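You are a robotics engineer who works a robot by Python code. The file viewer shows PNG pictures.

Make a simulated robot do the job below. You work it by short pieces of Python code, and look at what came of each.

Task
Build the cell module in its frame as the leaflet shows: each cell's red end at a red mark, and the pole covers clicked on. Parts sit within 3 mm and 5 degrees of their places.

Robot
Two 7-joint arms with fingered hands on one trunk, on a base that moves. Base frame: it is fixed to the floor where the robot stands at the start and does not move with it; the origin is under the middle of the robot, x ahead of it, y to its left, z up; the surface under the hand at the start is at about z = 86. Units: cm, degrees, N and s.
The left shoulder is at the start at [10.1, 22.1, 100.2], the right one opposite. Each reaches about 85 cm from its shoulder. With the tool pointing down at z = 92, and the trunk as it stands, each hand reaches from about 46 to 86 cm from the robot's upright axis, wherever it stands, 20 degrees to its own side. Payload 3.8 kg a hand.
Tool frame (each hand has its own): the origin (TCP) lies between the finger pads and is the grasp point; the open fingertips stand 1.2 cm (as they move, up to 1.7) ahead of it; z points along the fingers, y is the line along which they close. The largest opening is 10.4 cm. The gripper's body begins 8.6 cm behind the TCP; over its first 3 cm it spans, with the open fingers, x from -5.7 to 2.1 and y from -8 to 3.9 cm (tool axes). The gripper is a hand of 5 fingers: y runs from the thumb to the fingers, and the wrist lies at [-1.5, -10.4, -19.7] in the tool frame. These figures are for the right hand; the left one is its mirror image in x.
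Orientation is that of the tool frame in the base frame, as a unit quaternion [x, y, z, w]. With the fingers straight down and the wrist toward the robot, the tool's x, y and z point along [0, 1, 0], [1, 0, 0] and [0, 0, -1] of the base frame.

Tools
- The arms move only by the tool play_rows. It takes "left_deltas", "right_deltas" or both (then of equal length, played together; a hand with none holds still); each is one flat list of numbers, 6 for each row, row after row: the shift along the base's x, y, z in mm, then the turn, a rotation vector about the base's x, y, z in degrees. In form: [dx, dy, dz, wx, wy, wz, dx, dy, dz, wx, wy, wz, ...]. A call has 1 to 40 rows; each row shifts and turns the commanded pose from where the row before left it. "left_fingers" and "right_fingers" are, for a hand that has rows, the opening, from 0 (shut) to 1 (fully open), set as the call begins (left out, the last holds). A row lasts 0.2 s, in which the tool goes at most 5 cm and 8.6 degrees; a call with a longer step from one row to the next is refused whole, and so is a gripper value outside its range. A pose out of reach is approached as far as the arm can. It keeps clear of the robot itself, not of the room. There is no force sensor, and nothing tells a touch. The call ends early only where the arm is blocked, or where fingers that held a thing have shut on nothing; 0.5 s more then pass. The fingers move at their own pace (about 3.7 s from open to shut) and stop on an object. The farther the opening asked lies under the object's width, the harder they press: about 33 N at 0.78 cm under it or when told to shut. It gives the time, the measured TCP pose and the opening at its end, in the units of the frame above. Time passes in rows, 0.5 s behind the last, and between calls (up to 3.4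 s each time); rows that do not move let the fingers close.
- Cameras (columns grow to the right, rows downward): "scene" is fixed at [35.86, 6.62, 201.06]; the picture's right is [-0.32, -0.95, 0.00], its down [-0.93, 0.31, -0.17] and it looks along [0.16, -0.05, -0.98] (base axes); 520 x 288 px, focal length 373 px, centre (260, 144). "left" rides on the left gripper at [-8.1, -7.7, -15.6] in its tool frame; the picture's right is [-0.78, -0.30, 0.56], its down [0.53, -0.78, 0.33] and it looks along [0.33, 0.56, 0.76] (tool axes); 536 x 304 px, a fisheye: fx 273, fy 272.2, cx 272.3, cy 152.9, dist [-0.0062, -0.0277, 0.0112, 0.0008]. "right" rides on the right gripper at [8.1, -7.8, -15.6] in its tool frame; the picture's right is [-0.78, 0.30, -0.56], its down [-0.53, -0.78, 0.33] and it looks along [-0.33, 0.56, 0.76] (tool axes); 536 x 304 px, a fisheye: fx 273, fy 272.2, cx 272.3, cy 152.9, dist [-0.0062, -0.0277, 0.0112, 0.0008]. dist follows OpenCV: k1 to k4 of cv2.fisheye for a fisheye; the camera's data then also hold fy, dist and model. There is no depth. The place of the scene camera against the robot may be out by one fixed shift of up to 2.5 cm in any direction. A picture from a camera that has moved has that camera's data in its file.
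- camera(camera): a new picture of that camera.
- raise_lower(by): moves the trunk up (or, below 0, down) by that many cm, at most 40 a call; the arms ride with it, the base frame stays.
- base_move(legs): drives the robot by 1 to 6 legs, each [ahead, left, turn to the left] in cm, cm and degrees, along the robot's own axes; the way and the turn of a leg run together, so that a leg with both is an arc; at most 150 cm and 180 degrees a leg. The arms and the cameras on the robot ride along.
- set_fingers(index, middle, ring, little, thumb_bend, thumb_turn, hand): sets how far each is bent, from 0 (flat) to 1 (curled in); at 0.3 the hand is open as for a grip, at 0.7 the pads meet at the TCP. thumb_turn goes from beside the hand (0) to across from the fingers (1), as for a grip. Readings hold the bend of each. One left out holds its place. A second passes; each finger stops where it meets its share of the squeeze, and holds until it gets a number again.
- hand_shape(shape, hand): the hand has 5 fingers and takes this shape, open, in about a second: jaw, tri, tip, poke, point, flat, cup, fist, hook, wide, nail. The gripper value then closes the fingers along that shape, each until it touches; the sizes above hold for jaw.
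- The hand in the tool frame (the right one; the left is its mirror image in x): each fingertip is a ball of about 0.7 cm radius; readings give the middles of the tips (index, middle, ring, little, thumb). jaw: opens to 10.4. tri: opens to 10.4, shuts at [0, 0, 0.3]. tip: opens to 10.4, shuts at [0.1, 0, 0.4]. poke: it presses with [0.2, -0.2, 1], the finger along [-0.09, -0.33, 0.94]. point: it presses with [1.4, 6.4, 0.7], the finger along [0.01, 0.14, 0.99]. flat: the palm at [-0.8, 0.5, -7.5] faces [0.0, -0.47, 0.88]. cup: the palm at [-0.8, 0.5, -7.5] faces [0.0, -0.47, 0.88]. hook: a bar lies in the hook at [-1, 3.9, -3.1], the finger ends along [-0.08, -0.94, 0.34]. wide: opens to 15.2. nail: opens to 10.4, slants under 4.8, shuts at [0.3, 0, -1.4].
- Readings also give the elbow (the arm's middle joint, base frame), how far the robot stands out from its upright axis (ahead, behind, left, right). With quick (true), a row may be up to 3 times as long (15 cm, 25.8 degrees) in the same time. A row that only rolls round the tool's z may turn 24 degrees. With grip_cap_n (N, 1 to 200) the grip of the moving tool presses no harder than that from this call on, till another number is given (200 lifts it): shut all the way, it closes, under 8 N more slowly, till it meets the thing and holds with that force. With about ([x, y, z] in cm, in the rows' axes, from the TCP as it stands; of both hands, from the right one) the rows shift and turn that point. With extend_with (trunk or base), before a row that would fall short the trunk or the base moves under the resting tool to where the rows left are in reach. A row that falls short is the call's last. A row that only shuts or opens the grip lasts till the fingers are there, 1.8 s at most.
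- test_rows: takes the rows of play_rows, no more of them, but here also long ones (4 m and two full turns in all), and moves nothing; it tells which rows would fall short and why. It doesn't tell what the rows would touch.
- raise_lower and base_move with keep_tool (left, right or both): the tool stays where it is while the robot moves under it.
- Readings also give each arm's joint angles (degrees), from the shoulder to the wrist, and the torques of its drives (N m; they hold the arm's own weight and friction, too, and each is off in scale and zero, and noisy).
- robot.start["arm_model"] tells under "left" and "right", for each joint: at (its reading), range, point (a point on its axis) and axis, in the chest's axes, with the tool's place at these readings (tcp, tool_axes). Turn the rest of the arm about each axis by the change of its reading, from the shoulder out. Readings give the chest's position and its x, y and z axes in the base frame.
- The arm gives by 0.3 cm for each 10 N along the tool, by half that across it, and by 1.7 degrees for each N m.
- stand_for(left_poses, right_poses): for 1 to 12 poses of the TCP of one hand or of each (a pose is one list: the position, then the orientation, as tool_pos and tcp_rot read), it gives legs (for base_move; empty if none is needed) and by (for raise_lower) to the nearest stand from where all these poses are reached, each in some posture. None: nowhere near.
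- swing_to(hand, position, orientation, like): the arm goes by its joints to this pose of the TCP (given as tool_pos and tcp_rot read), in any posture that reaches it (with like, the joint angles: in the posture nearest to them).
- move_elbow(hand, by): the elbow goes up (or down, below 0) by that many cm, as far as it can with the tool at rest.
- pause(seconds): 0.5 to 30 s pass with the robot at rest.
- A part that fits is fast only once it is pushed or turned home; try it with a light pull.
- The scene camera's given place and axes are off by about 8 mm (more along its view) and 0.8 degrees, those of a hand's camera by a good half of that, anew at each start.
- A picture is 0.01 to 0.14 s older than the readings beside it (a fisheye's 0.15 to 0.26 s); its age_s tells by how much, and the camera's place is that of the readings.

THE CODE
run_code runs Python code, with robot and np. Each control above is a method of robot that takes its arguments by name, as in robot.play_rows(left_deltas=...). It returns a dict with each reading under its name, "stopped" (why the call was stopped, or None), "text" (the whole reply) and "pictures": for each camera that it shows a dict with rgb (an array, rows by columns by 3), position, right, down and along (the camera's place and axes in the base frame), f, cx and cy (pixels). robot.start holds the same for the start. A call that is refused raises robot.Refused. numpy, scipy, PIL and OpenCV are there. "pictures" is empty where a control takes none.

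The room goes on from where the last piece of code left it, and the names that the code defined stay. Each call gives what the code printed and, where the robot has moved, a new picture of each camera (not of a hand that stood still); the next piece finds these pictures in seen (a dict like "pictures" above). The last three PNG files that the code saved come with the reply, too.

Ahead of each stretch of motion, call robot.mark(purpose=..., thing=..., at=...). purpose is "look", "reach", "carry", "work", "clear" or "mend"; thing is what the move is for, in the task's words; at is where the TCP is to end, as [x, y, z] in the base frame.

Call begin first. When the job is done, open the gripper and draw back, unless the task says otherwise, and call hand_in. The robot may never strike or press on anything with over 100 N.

Request:
begin()

```text
The code runs in /workdir/runs/start0.
time: 0.0
left_tool_pos: [43.51, 23.29, 119.76]
left_tcp_rot: [0.707, 0.707, 0.0, 0.0]
left_width: 10.32
left_shape: jaw
left_bend: [0.3, 0.3, 0.3, 0.3, 0.3, 0.97]
left_fingertips: [[-0.63, 5.78, 0.32], [1.1, 5.84, 0.43], [2.74, 5.97, -0.01], [4.35, 5.72, -1.87], [-0.07, -5.85, 0.26]]
left_joint angles: [152.5, 53.6, -69.5, 96.9, 97.6, -115.2, 45.7]
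left_joint torques: [8.79, -3.45, 4.38, -2.91, -0.63, 0.5, -0.07]
left_elbow: [23.59, 44.04, 114.95]
right_tool_pos: [47.46, -14.73, 114.12]
right_tcp_rot: [0.707, 0.707, -0.001, -0.001]
right_width: 10.39
right_shape: jaw
right_bend: [0.3, 0.3, 0.3, 0.3, 0.3, 0.97]
right_fingertips: [[0.64, 5.78, 0.23], [-1.06, 5.93, 0.5], [-2.83, 5.9, -0.01], [-4.3, 5.67, -1.9], [-0.03, -5.93, 0.2]]
right_joint angles: [134.5, 42.1, -58.3, 102.7, -93.3, 115.2, -122.5]
right_joint torques: [10.41, -1.48, 4.71, -2.06, -0.64, -0.32, -0.01]
right_elbow: [30.58, -39.88, 111.78]
trunk travel left (down, up): [-10.1, 35.6]
robot x, y, heading: [0.02, -0.26, -0.2]
stands out: [55.1, 31.6, 51.4, 47.6]
chest position: [6.47, 0.1, 101.54]
chest axes: [[0.9464, 0.0, -0.3231], [0.0, 1.0, 0.0], [0.3231, 0.0, 0.9464]]
at 0 s; pictures: scene, right, left
```

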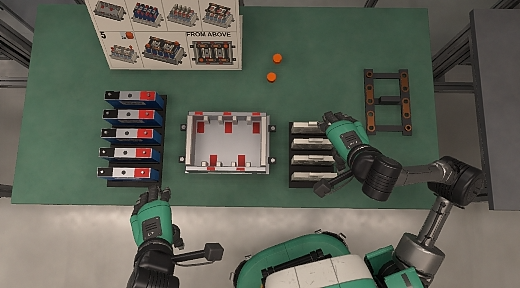

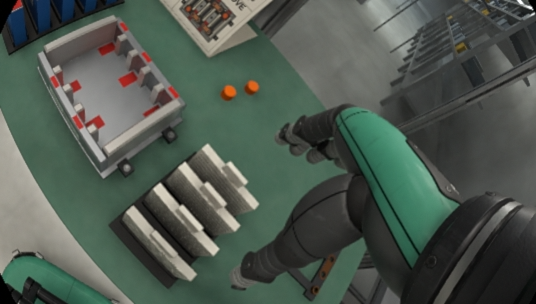

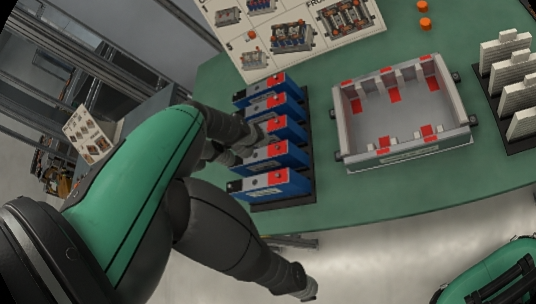

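```python
from PIL import Image
import cv2, json
S=robot.start
print(S.keys())
for k,p in S['pictures'].items():
    print(k,{a:(b if a!='rgb' else b.shape) for a,b in p.items()})
def up(rgb,box=None,s=4,name='a.png'):
    im=Image.fromarray(rgb)
    if box: im=im.crop(box)
    im=im.resize((int(im.width*s),int(im.height*s)),Image.LANCZOS)
    im.save(name)
up(S['pictures']['scene']['rgb'],(70,0,270,80),8,'a.png')
up(S['pictures']['scene']['rgb'],(80,40,440,210),4.5,'b.png')
up(S['pictures']['left']['rgb'],(190,0,400,100),7,'c.png')
print(S['arm_model'])
```

```text
dict_keys(['stopped', 'text', 'time', 'left_tool_pos', 'left_tcp_rot', 'left_width', 'left_shape', 'left_bend', 'left_fingertips', 'left_joint angles', 'left_joint torques', 'left_elbow', 'right_tool_pos', 'right_tcp_rot', 'right_width', 'right_shape', 'right_bend', 'right_fingertips', 'right_joint angles', 'right_joint torques', 'right_elbow', 'trunk travel left (down, up)', 'robot x, y, heading', 'stands out', 'chest position', 'chest axes', 'pictures', 'arm_model'])
scene {'position': array([ 35.86,   6.62, 201.06]), 'right': array([-0.3153, -0.949 ,  0.    ]), 'down': array([-0.9348,  0.3105, -0.1725]), 'along': array([ 0.1637, -0.0544, -0.985 ]), 'f': 373.4, 'cx': 260.0, 'cy': 144.0, 'age_s': 0.118, 'rgb': (288, 520, 3)}
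right {'position': array([ 39.65,  -6.56, 129.72]), 'right': array([ 0.2957, -0.7773,  0.5553]), 'down': array([-0.7772, -0.5337, -0.3333]), 'along': array([ 0.5556, -0.333 , -0.7619]), 'f': 273.0, 'cx': 272.3, 'cy': 152.9, 'fy': 272.2, 'dist': array([-0.0062, -0.0277,  0.0112,  0.0008]), 'model': 'fisheye', 'age_s': 0.229, 'rgb': (304, 536, 3)}
left {'position': array([ 35.85,  15.29, 135.48]), 'right': array([-0.2965, -0.7755, -0.5573]), 'down': array([-0.7765,  0.5356, -0.3321]), 'along': array([ 0.556 ,  0.3343, -0.761 ]), 'f': 273.0, 'cx': 272.3, 'cy': 152.9, 'fy': 272.2, 'dist': array([-0.0062, -0.0277,  0.0112,  0.0008]), 'model': 'fisheye', 'age_s': 0.172, 'rgb': (304, 536, 3)}
{'left': {'at': [152.52, 53.62, -69.46, 96.92, 97.64, -115.17, 45.71], 'range': [[-66.0, 170.0], [-23.0, 147.0], [-147.0, 147.0], [2.0, 144.0], [-164.0, 164.0], [-115.0, 115.0], [-172.0, 172.0]], 'point': [[3.96, 15.21, 0.02], [3.96, 22.11, 0.02], [6.36, 29.16, 4.63], [12.05, 43.97, 17.84], [12.9, 39.34, 27.68], [12.98, 24.88, 44.66], [17.53, 24.88, 41.57]], 'axis': [[0.0, -1.0, 0.0], [-0.8873, 0.0, 0.4611], [-0.2735, -0.8051, -0.5263], [0.9612, -0.208, -0.1812], [-0.0032, 0.6483, -0.7613], [-0.4013, -0.6982, -0.5929], [-0.8276, -0.0009, 0.5613]], 'slides': [False, False, False, False, False, False, False], 'tcp': [29.24, 23.4, 29.37], 'tool_axes': [[-0.0006, 1.0, 0.0007], [0.9463, 0.0004, 0.3232], [0.3232, 0.0008, -0.9463]]}, 'right': {'at': [134.51, 42.11, -58.32, 102.71, -93.33, 115.16, -122.46], 'range': [[-66.0, 170.0], [-23.0, 147.0], [-147.0, 147.0], [2.0, 144.0], [-164.0, 164.0], [-115.0, 115.0], [-172.0, 172.0]], 'point': [[3.96, -15.21, 0.02], [3.96, -22.11, 0.02], [8.59, -27.99, 4.57], [19.52, -39.83, 17.5], [20.24, -33.34, 26.23], [18.49, -16.32, 40.53], [23.04, -16.31, 37.44]],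 'axis': [[0.0, -1.0, 0.0], [0.7013, 0.0, -0.7129], [0.5289, -0.6706, 0.5202], [-0.8478, -0.3896, 0.3597], [-0.0788, 0.7633, 0.6412], [-0.4742, 0.5371, -0.6976], [0.8272, 0.0004, -0.562]], 'slides': [False, False, False, False, False, False, False], 'tcp': [34.73, -14.81, 25.23], 'tool_axes': [[-0.0001, 1.0, 0.0005], [0.9466, -0.0001, 0.3224], [0.3224, 0.0005, -0.9466]]}}
at 0 s; pictures: a.png, b.png, c.png
```

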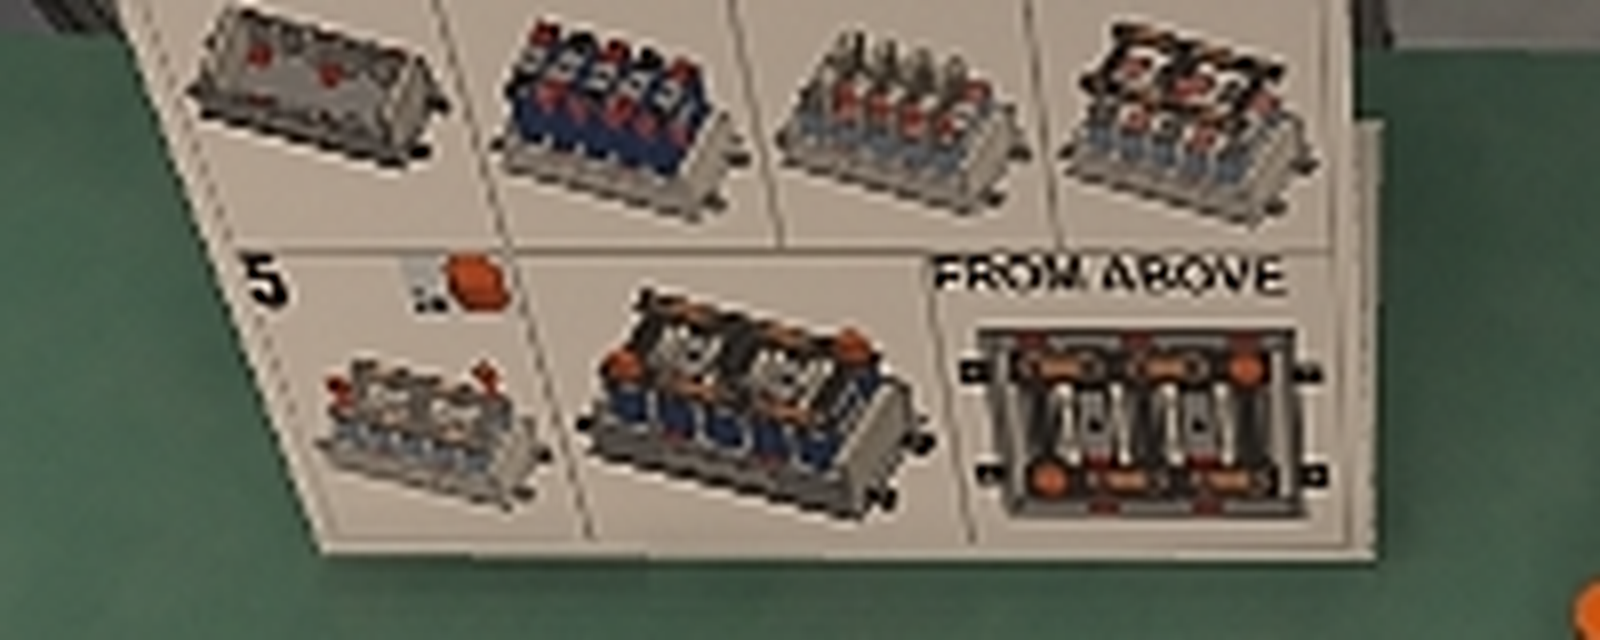

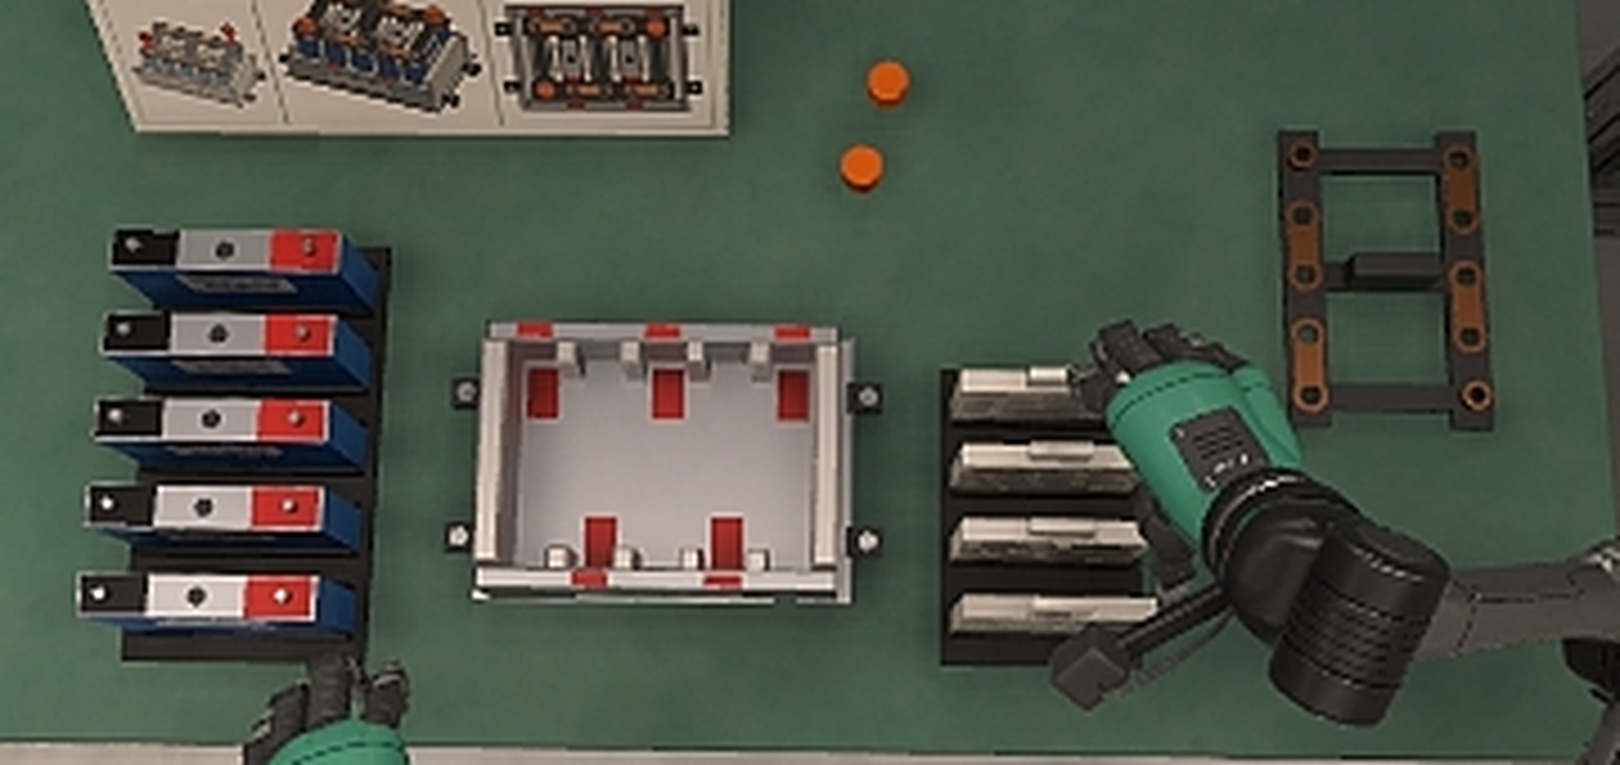

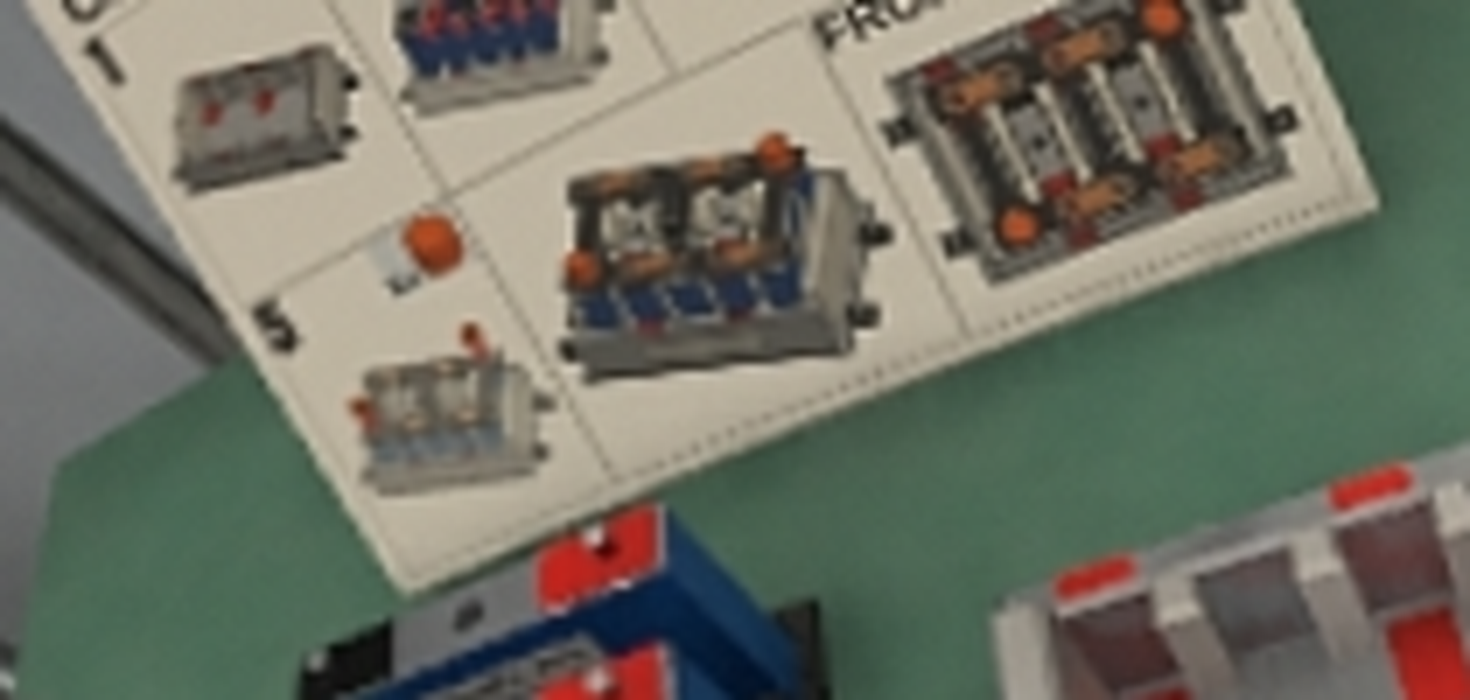

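```python
from scipy.spatial.transform import Rotation as Rot
def grab(cam,n=1):
    ps=[robot.camera(camera=cam)['pictures'][cam] for i in range(n)]
    p=dict(ps[-1]); p['rgb']=np.clip(np.mean([q['rgb'].astype(float) for q in ps],0)+.5,0,255).astype(np.uint8)
    return p,ps
sc0,ps=grab('scene',6)
print([np.abs(q['rgb'].astype(int)-ps[0]['rgb']).mean() for q in ps])
l0,_=grab('left',6); r0,_=grab('right',6)
r=robot.camera(camera='scene'); print(r['text'])
up(l0['rgb'],None,3,'a.png'); up(r0['rgb'],None,3,'b.png'); up(sc0['rgb'],None,3,'c.png')
```

```text
[np.float64(0.0), np.float64(0.7984241452991453), np.float64(0.7966680021367522), np.float64(0.7954950142450142), np.float64(0.7979678596866097), np.float64(0.7969729344729345)]
taken
at 0 s; pictures: a.png, b.png, c.png
```

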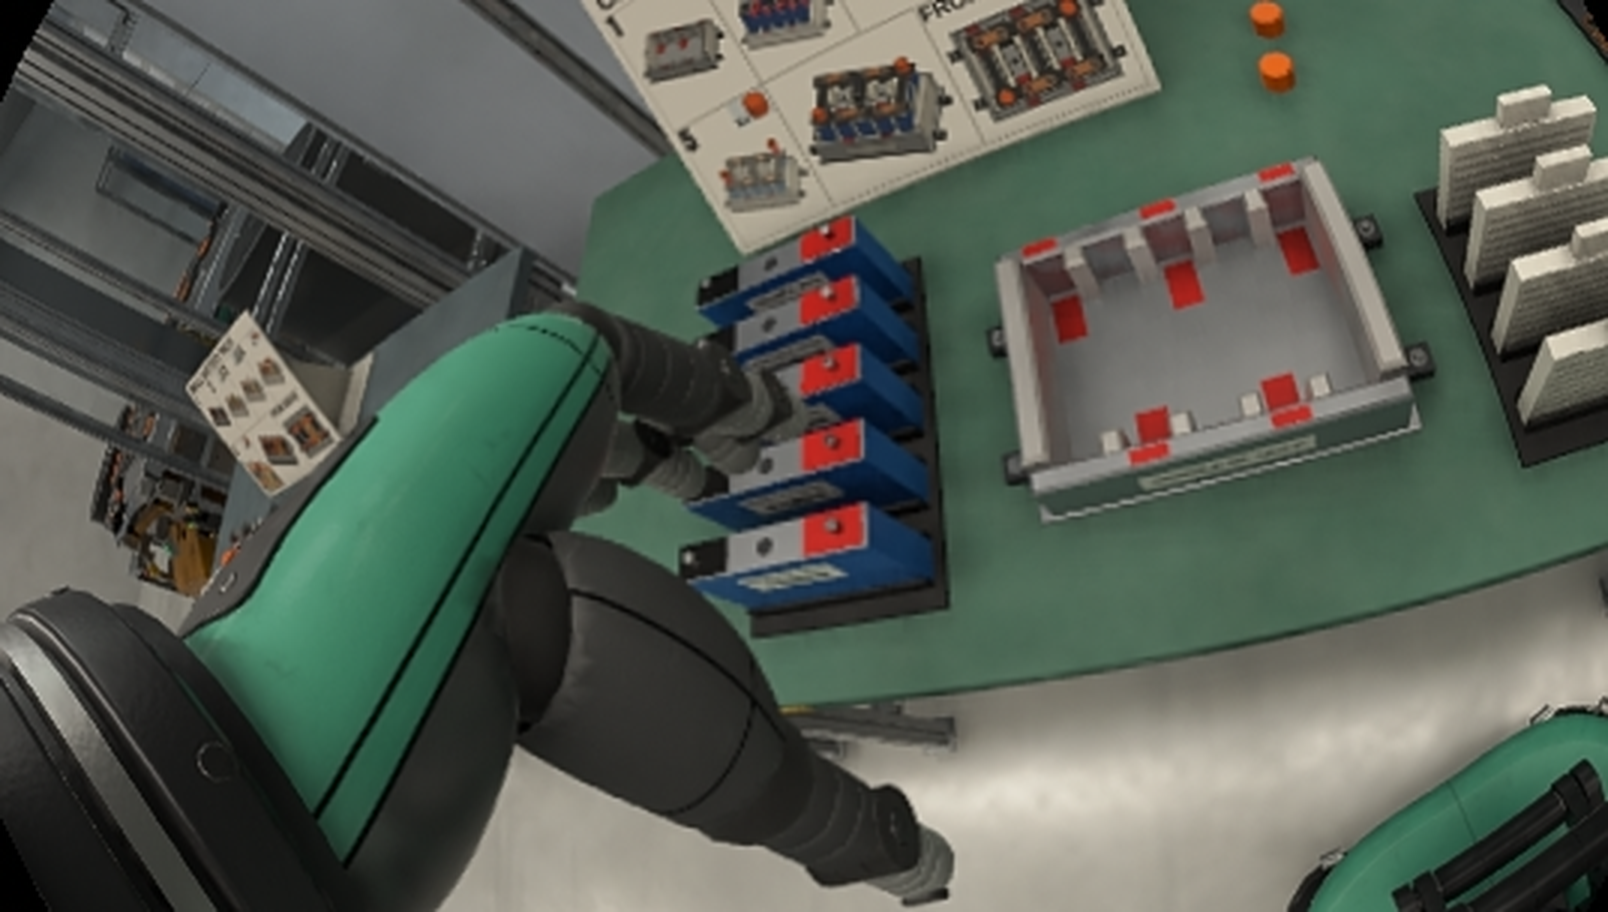

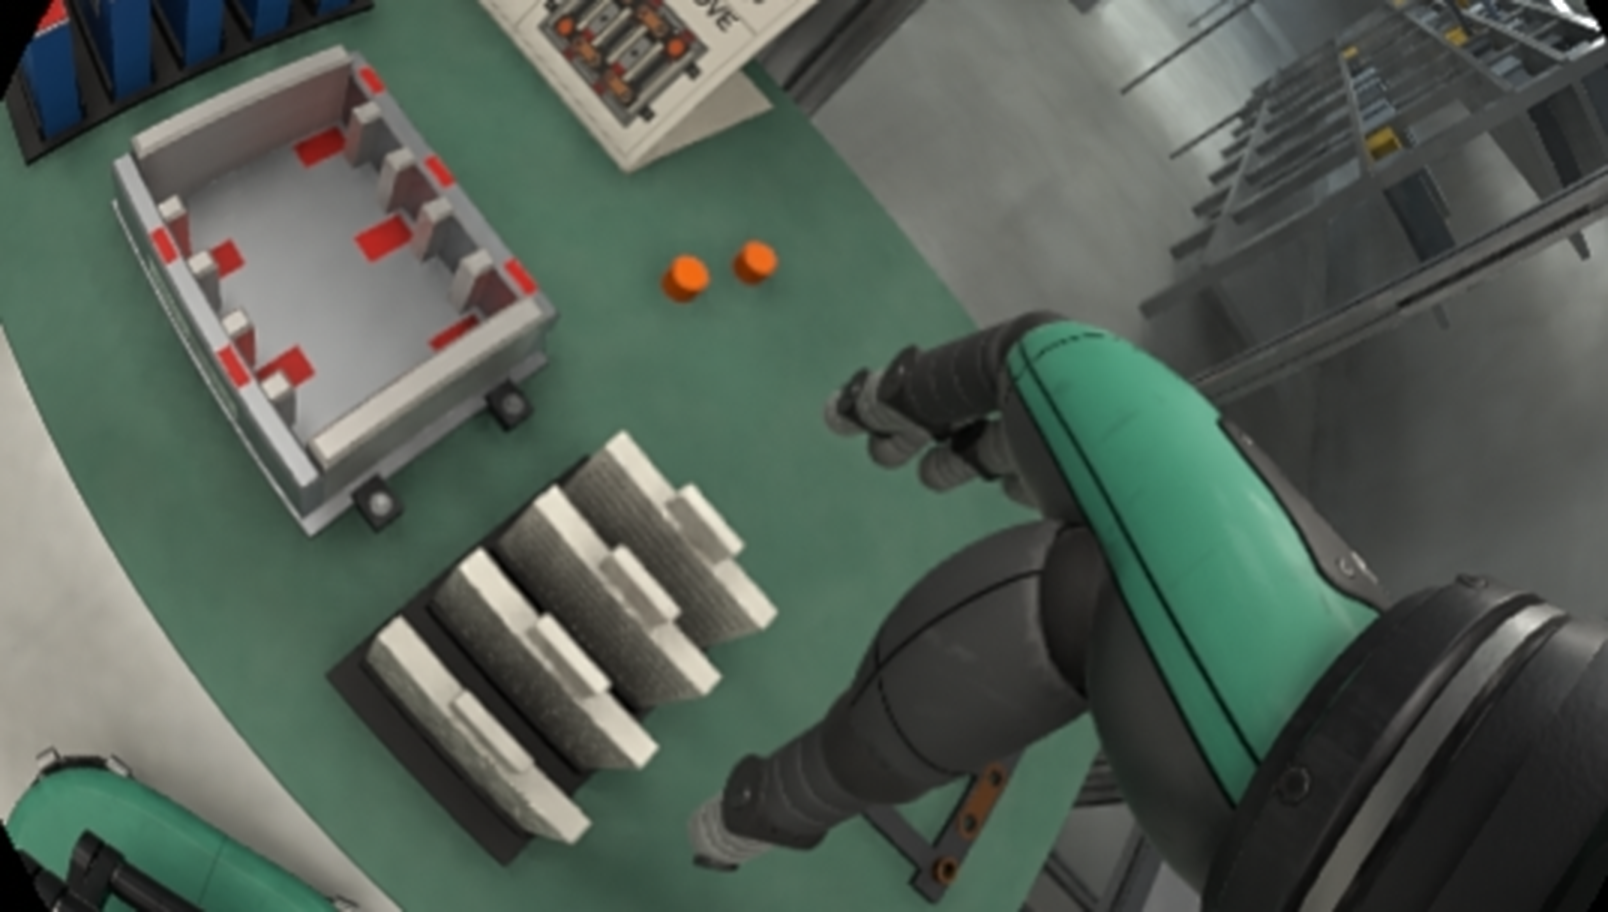

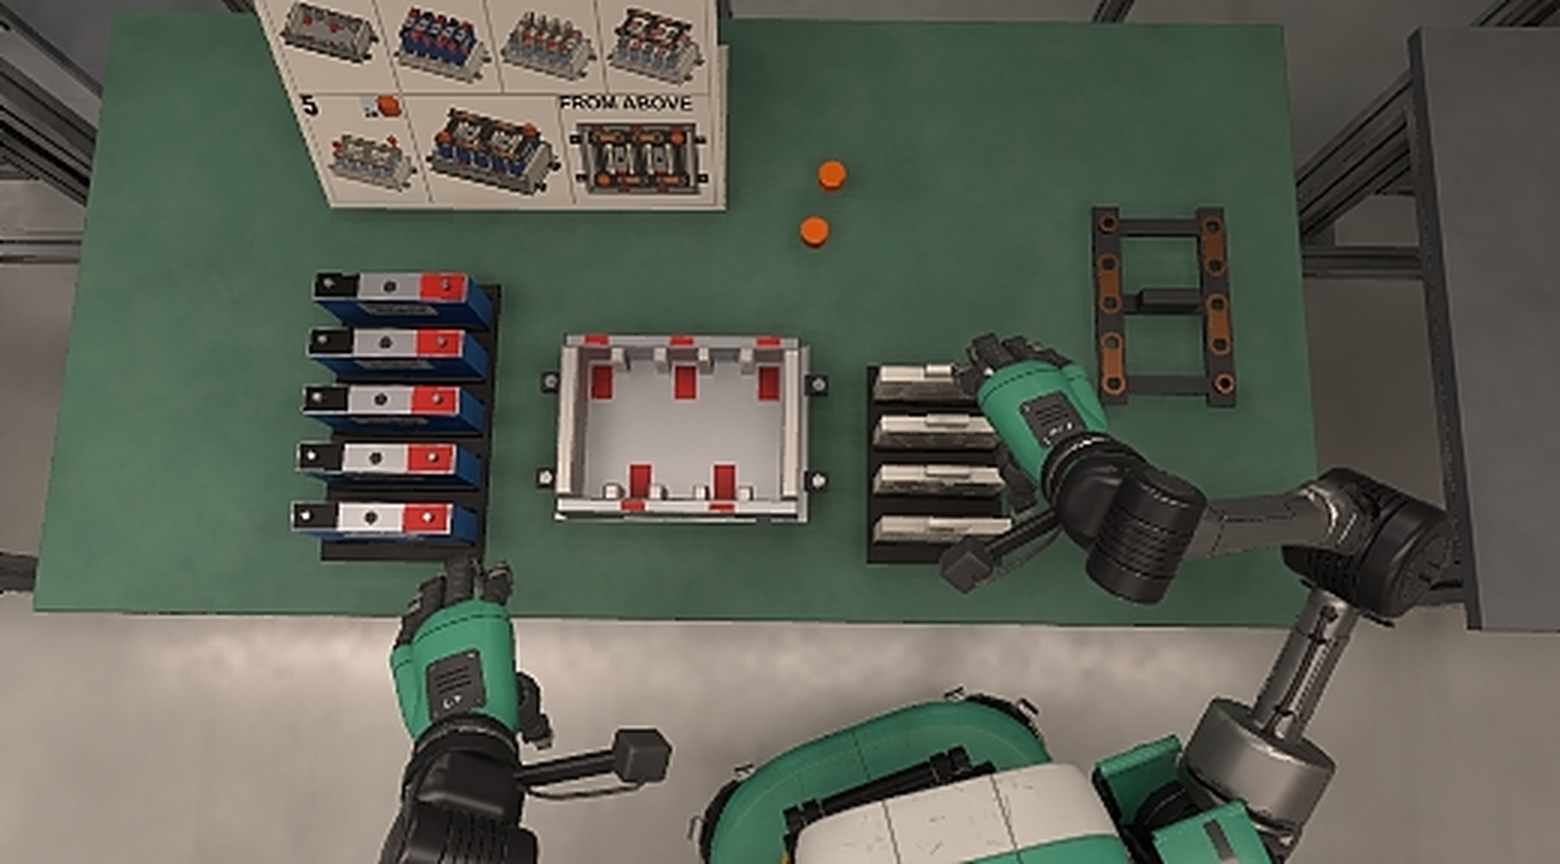

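```python
from PIL import ImageDraw
def camR(p): return np.array([p['right'],p['down'],p['along']]).T
def orth(R):
    U,s,Vt=np.linalg.svd(R); return U@Vt
def proj(p,X):
    X=np.atleast_2d(np.array(X,float)); c=(X-p['position'])@camR(p)
    if 'dist' in p:
        r=np.hypot(c[:,0],c[:,1])+1e-12; th=np.arctan2(r,c[:,2]); k=p['dist']
        td=th*(1+k[0]*th**2+k[1]*th**4+k[2]*th**6+k[3]*th**8)
        return np.stack([p['f']*td*c[:,0]/r+p['cx'],p['fy']*td*c[:,1]/r+p['cy']],1)
    return np.stack([p['f']*c[:,0]/c[:,2]+p['cx'],p['f']*c[:,1]/c[:,2]+p['cy']],1)
def ray(p,uv):
    u,v=uv
    if 'dist' in p:
        a=(u-p['cx'])/p['f']; b=(v-p['cy'])/p['fy']; td=np.hypot(a,b)+1e-12; th=td; k=p['dist']
        for i in range(20): th=td/(1+k[0]*th**2+k[1]*th**4+k[2]*th**6+k[3]*th**8)
        d=np.array([np.sin(th)*a/td,np.sin(th)*b/td,np.cos(th)])
    else:
        d=np.array([(u-p['cx'])/p['f'],(v-p['cy'])/p['f'],1.])
    d=camR(p)@d
    return d/np.linalg.norm(d)
def onz(p,uv,z):
    d=ray(p,uv); return p['position']+d*(z-p['position'][2])/d[2]
def tri(obs):
    A=np.zeros((3,3)); b=np.zeros(3)
    for p,uv in obs:
        d=ray(p,uv); M=np.eye(3)-np.outer(d,d); A+=M; b+=M@p['position']
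    X=np.linalg.solve(A,b)
    return X,[np.round(proj(p,X)[0]-uv,1).tolist() for p,uv in obs]
def zoom(p,box,s,name,pts=None,lines=None,step=10,gamma=1.0):
    # pixel-centre convention: pixel index (u,v) is centre of pixel
    rgb=p['rgb'] if isinstance(p,dict) else p
    if gamma!=1: rgb=(255*(rgb/255.)**gamma).astype(np.uint8)
    im=Image.fromarray(rgb).crop(box); im=im.resize((int(im.width*s),int(im.height*s)),Image.BICUBIC)
    d=ImageDraw.Draw(im)
    T=lambda u,v:((u-box[0]+.5)*s,(v-box[1]+.5)*s)
    for u in range((box[0]+step-1)//step*step,box[2],step):
        x,_=T(u,0); d.line([(x,0),(x,8)],fill=(255,255,0)); d.text((x+2,8),str(u),fill=(255,255,0))
        for v in range((box[1]+step-1)//step*step,box[3],step):
            x,y=T(u,v); d.ellipse([x-1,y-1,x+1,y+1],fill=(0,255,255))
    for v in range((box[1]+step-1)//step*step,box[3],step):
        _,y=T(0,v); d.line([(0,y),(8,y)],fill=(255,255,0)); d.text((10,y-4),str(v),fill=(255,255,0))
    if pts is not None:
        for u,v in pts:
            x,y=T(u,v); d.line([(x-5,y),(x+5,y)],fill=(0,255,0)); d.line([(x,y-5),(x,y+5)],fill=(0,255,0))
    if lines is not None:
        for L in lines:
            d.line([T(*q) for q in L],fill=(255,255,0),width=1)
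    im.save(name)
zoom(sc0,(170,100,290,185),12,'a.png')
zoom(l0,(320,40,490,185),8,'b.png')
zoom(r0,(25,5,200,185),7,'c.png')
```

```text
at 0 s; pictures: a.png, b.png, c.png
```

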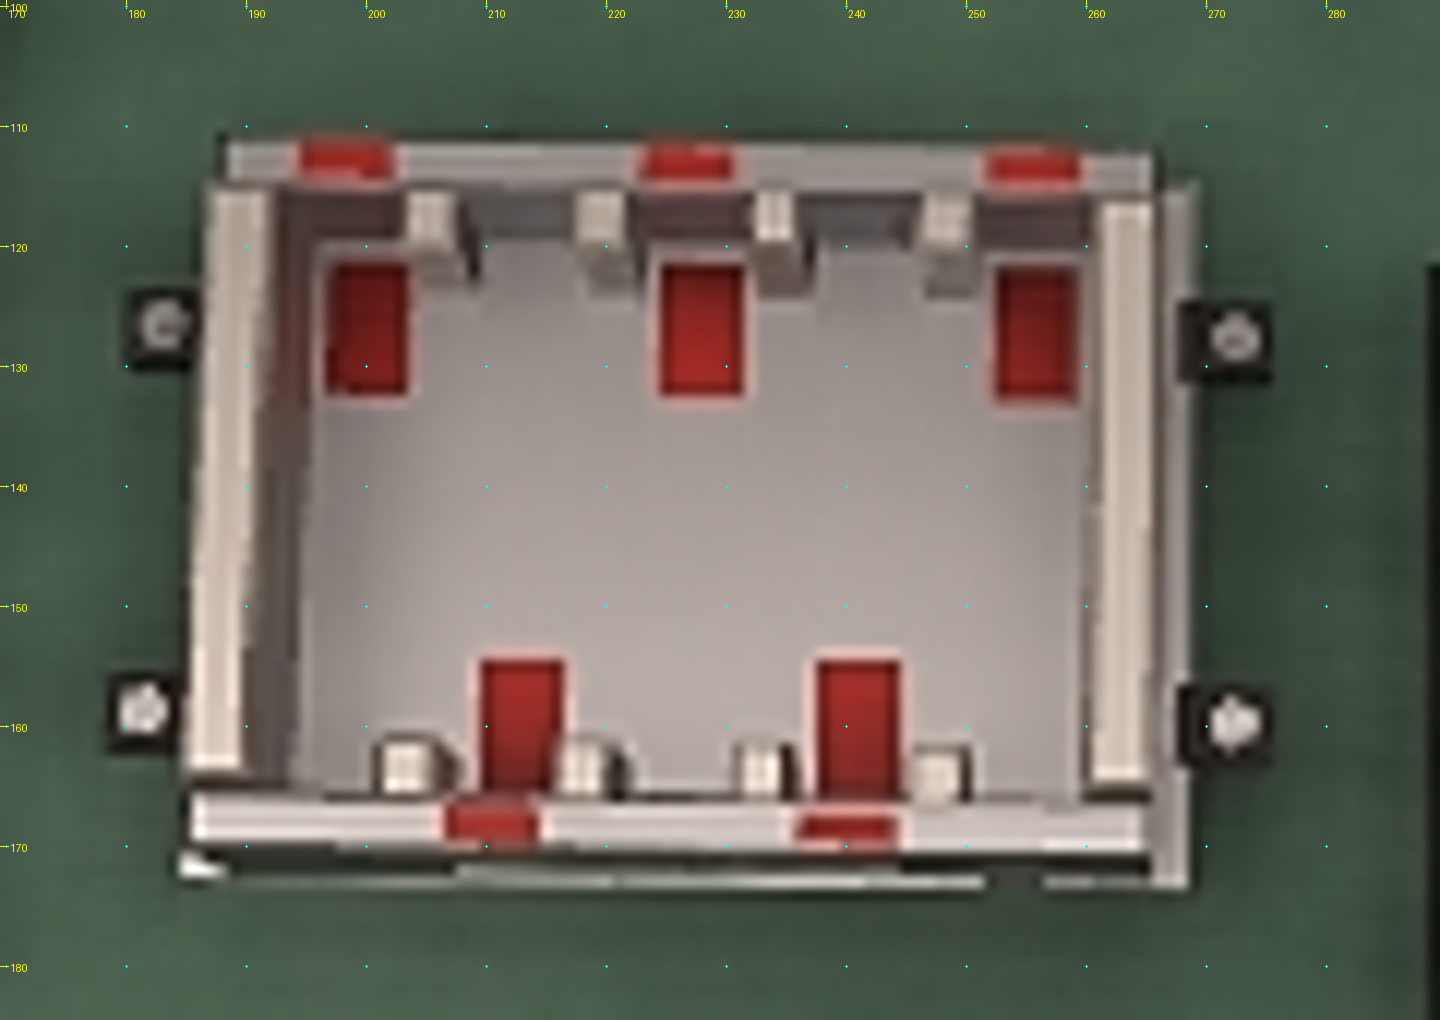

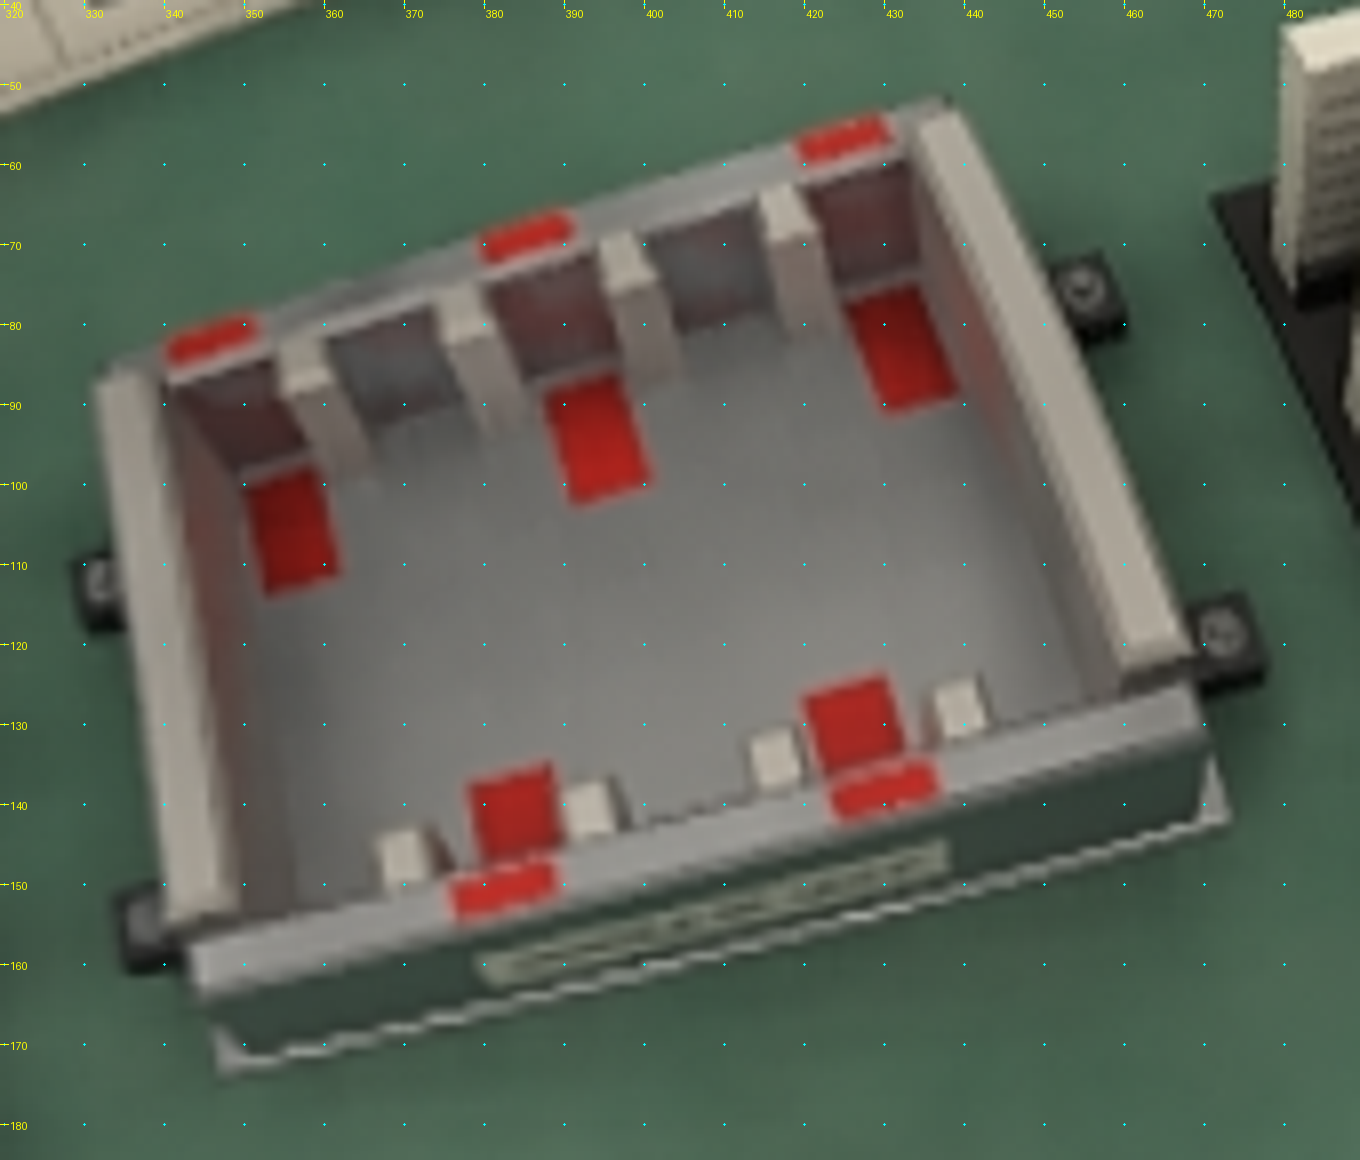

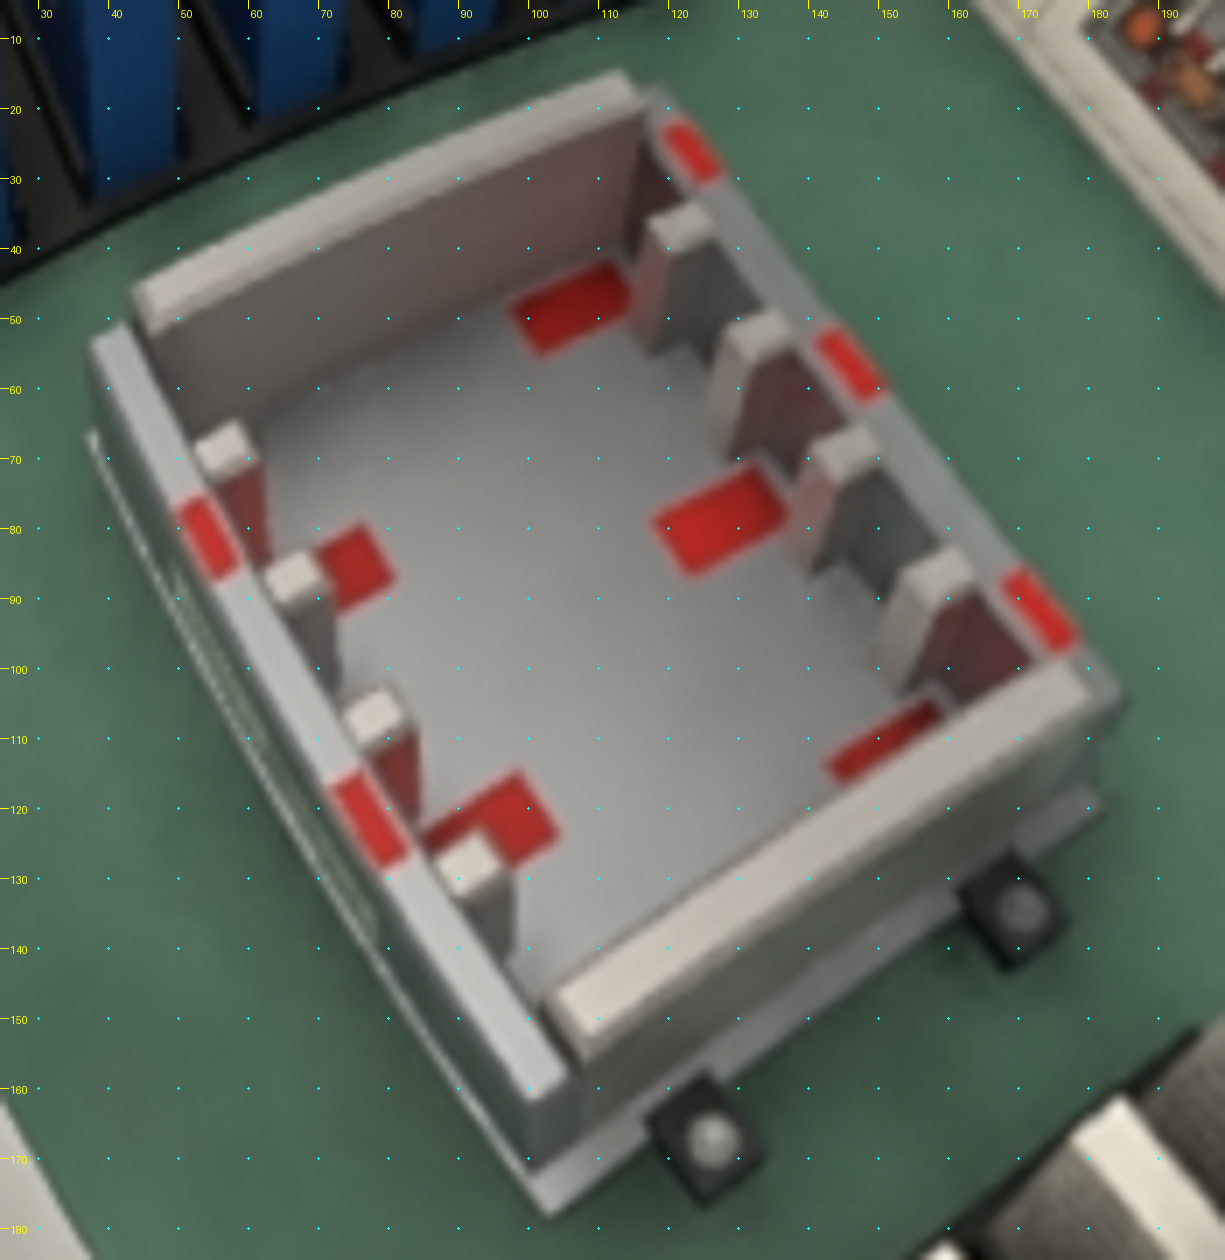

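```python
from scipy import ndimage as ndi
def blobs(p,kind='red',amin=6):
    a=p['rgb'].astype(float); R,G,B=a[...,0],a[...,1],a[...,2]
    if kind=='red': m=(R>1.8*G)&(R>1.8*B)&(R>70)&(G<B*1.6+10)
    else: m=(R>1.5*G)&(G>1.5*B)&(R>120)
    lab,n=ndi.label(m); out=[]
    for i in range(1,n+1):
        ys,xs=np.nonzero(lab==i)
        if len(xs)>=amin: out.append((round(xs.mean(),2),round(ys.mean(),2),len(xs)))
    return out
for n,p in (('s',sc0),('l',l0),('r',r0)):
    print(n,[(float(a),float(b),c) for a,b,c in blobs(p)])
zoom(sc0,(90,80,175,195),11,'a.png',gamma=.7)
zoom(l0,(220,60,330,220),8,'b.png',gamma=.7)
zoom(sc0,(255,45,425,195),8,'c.png',gamma=.7)
```

```text
s [(147.17, 13.33, 6), (127.33, 33.5, 12), (130.18, 37.36, 11), (225.42, 44.83, 12), (147.86, 45.0, 7), (146.86, 95.31, 118), (145.27, 113.68, 105), (198.35, 113.04, 23), (226.67, 113.17, 18), (255.73, 113.53, 15), (200.1, 127.33, 69), (227.97, 127.2, 74), (256.01, 127.67, 67), (144.03, 132.66, 115), (142.76, 152.39, 115), (212.22, 161.84, 97), (241.02, 160.3, 81), (141.19, 172.51, 114), (240.0, 168.5, 14)]
l [(355.68, 1.77, 22), (251.5, 2.0, 6), (300.5, 21.2, 10), (355.62, 20.75, 8), (341.25, 26.0, 8), (335.38, 32.23, 13), (252.69, 35.85, 13), (272.5, 38.0, 8), (424.83, 57.11, 35), (385.0, 69.28, 39), (275.08, 79.17, 146), (432.22, 83.2, 142), (345.89, 82.08, 36), (394.03, 94.37, 150), (275.34, 99.9, 174), (355.96, 105.79, 135), (275.84, 122.59, 214), (427.68, 133.23, 178), (383.53, 144.82, 167), (276.35, 148.11, 247), (277.25, 176.17, 253)]
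r [(17.6, 4.02, 58), (187.92, 8.62, 13), (195.17, 11.17, 6), (225.25, 15.05, 20), (205.29, 22.86, 7), (123.45, 26.37, 38), (106.42, 48.34, 131), (145.94, 56.64, 47), (127.56, 78.99, 166), (60.12, 78.0, 16), (54.33, 81.27, 49), (75.25, 85.62, 73), (173.3, 92.07, 54), (150.47, 110.65, 57), (81.67, 114.67, 27), (77.52, 121.89, 62), (96.17, 121.8, 109)]
at 0 s; pictures: a.png, b.png, c.png
```

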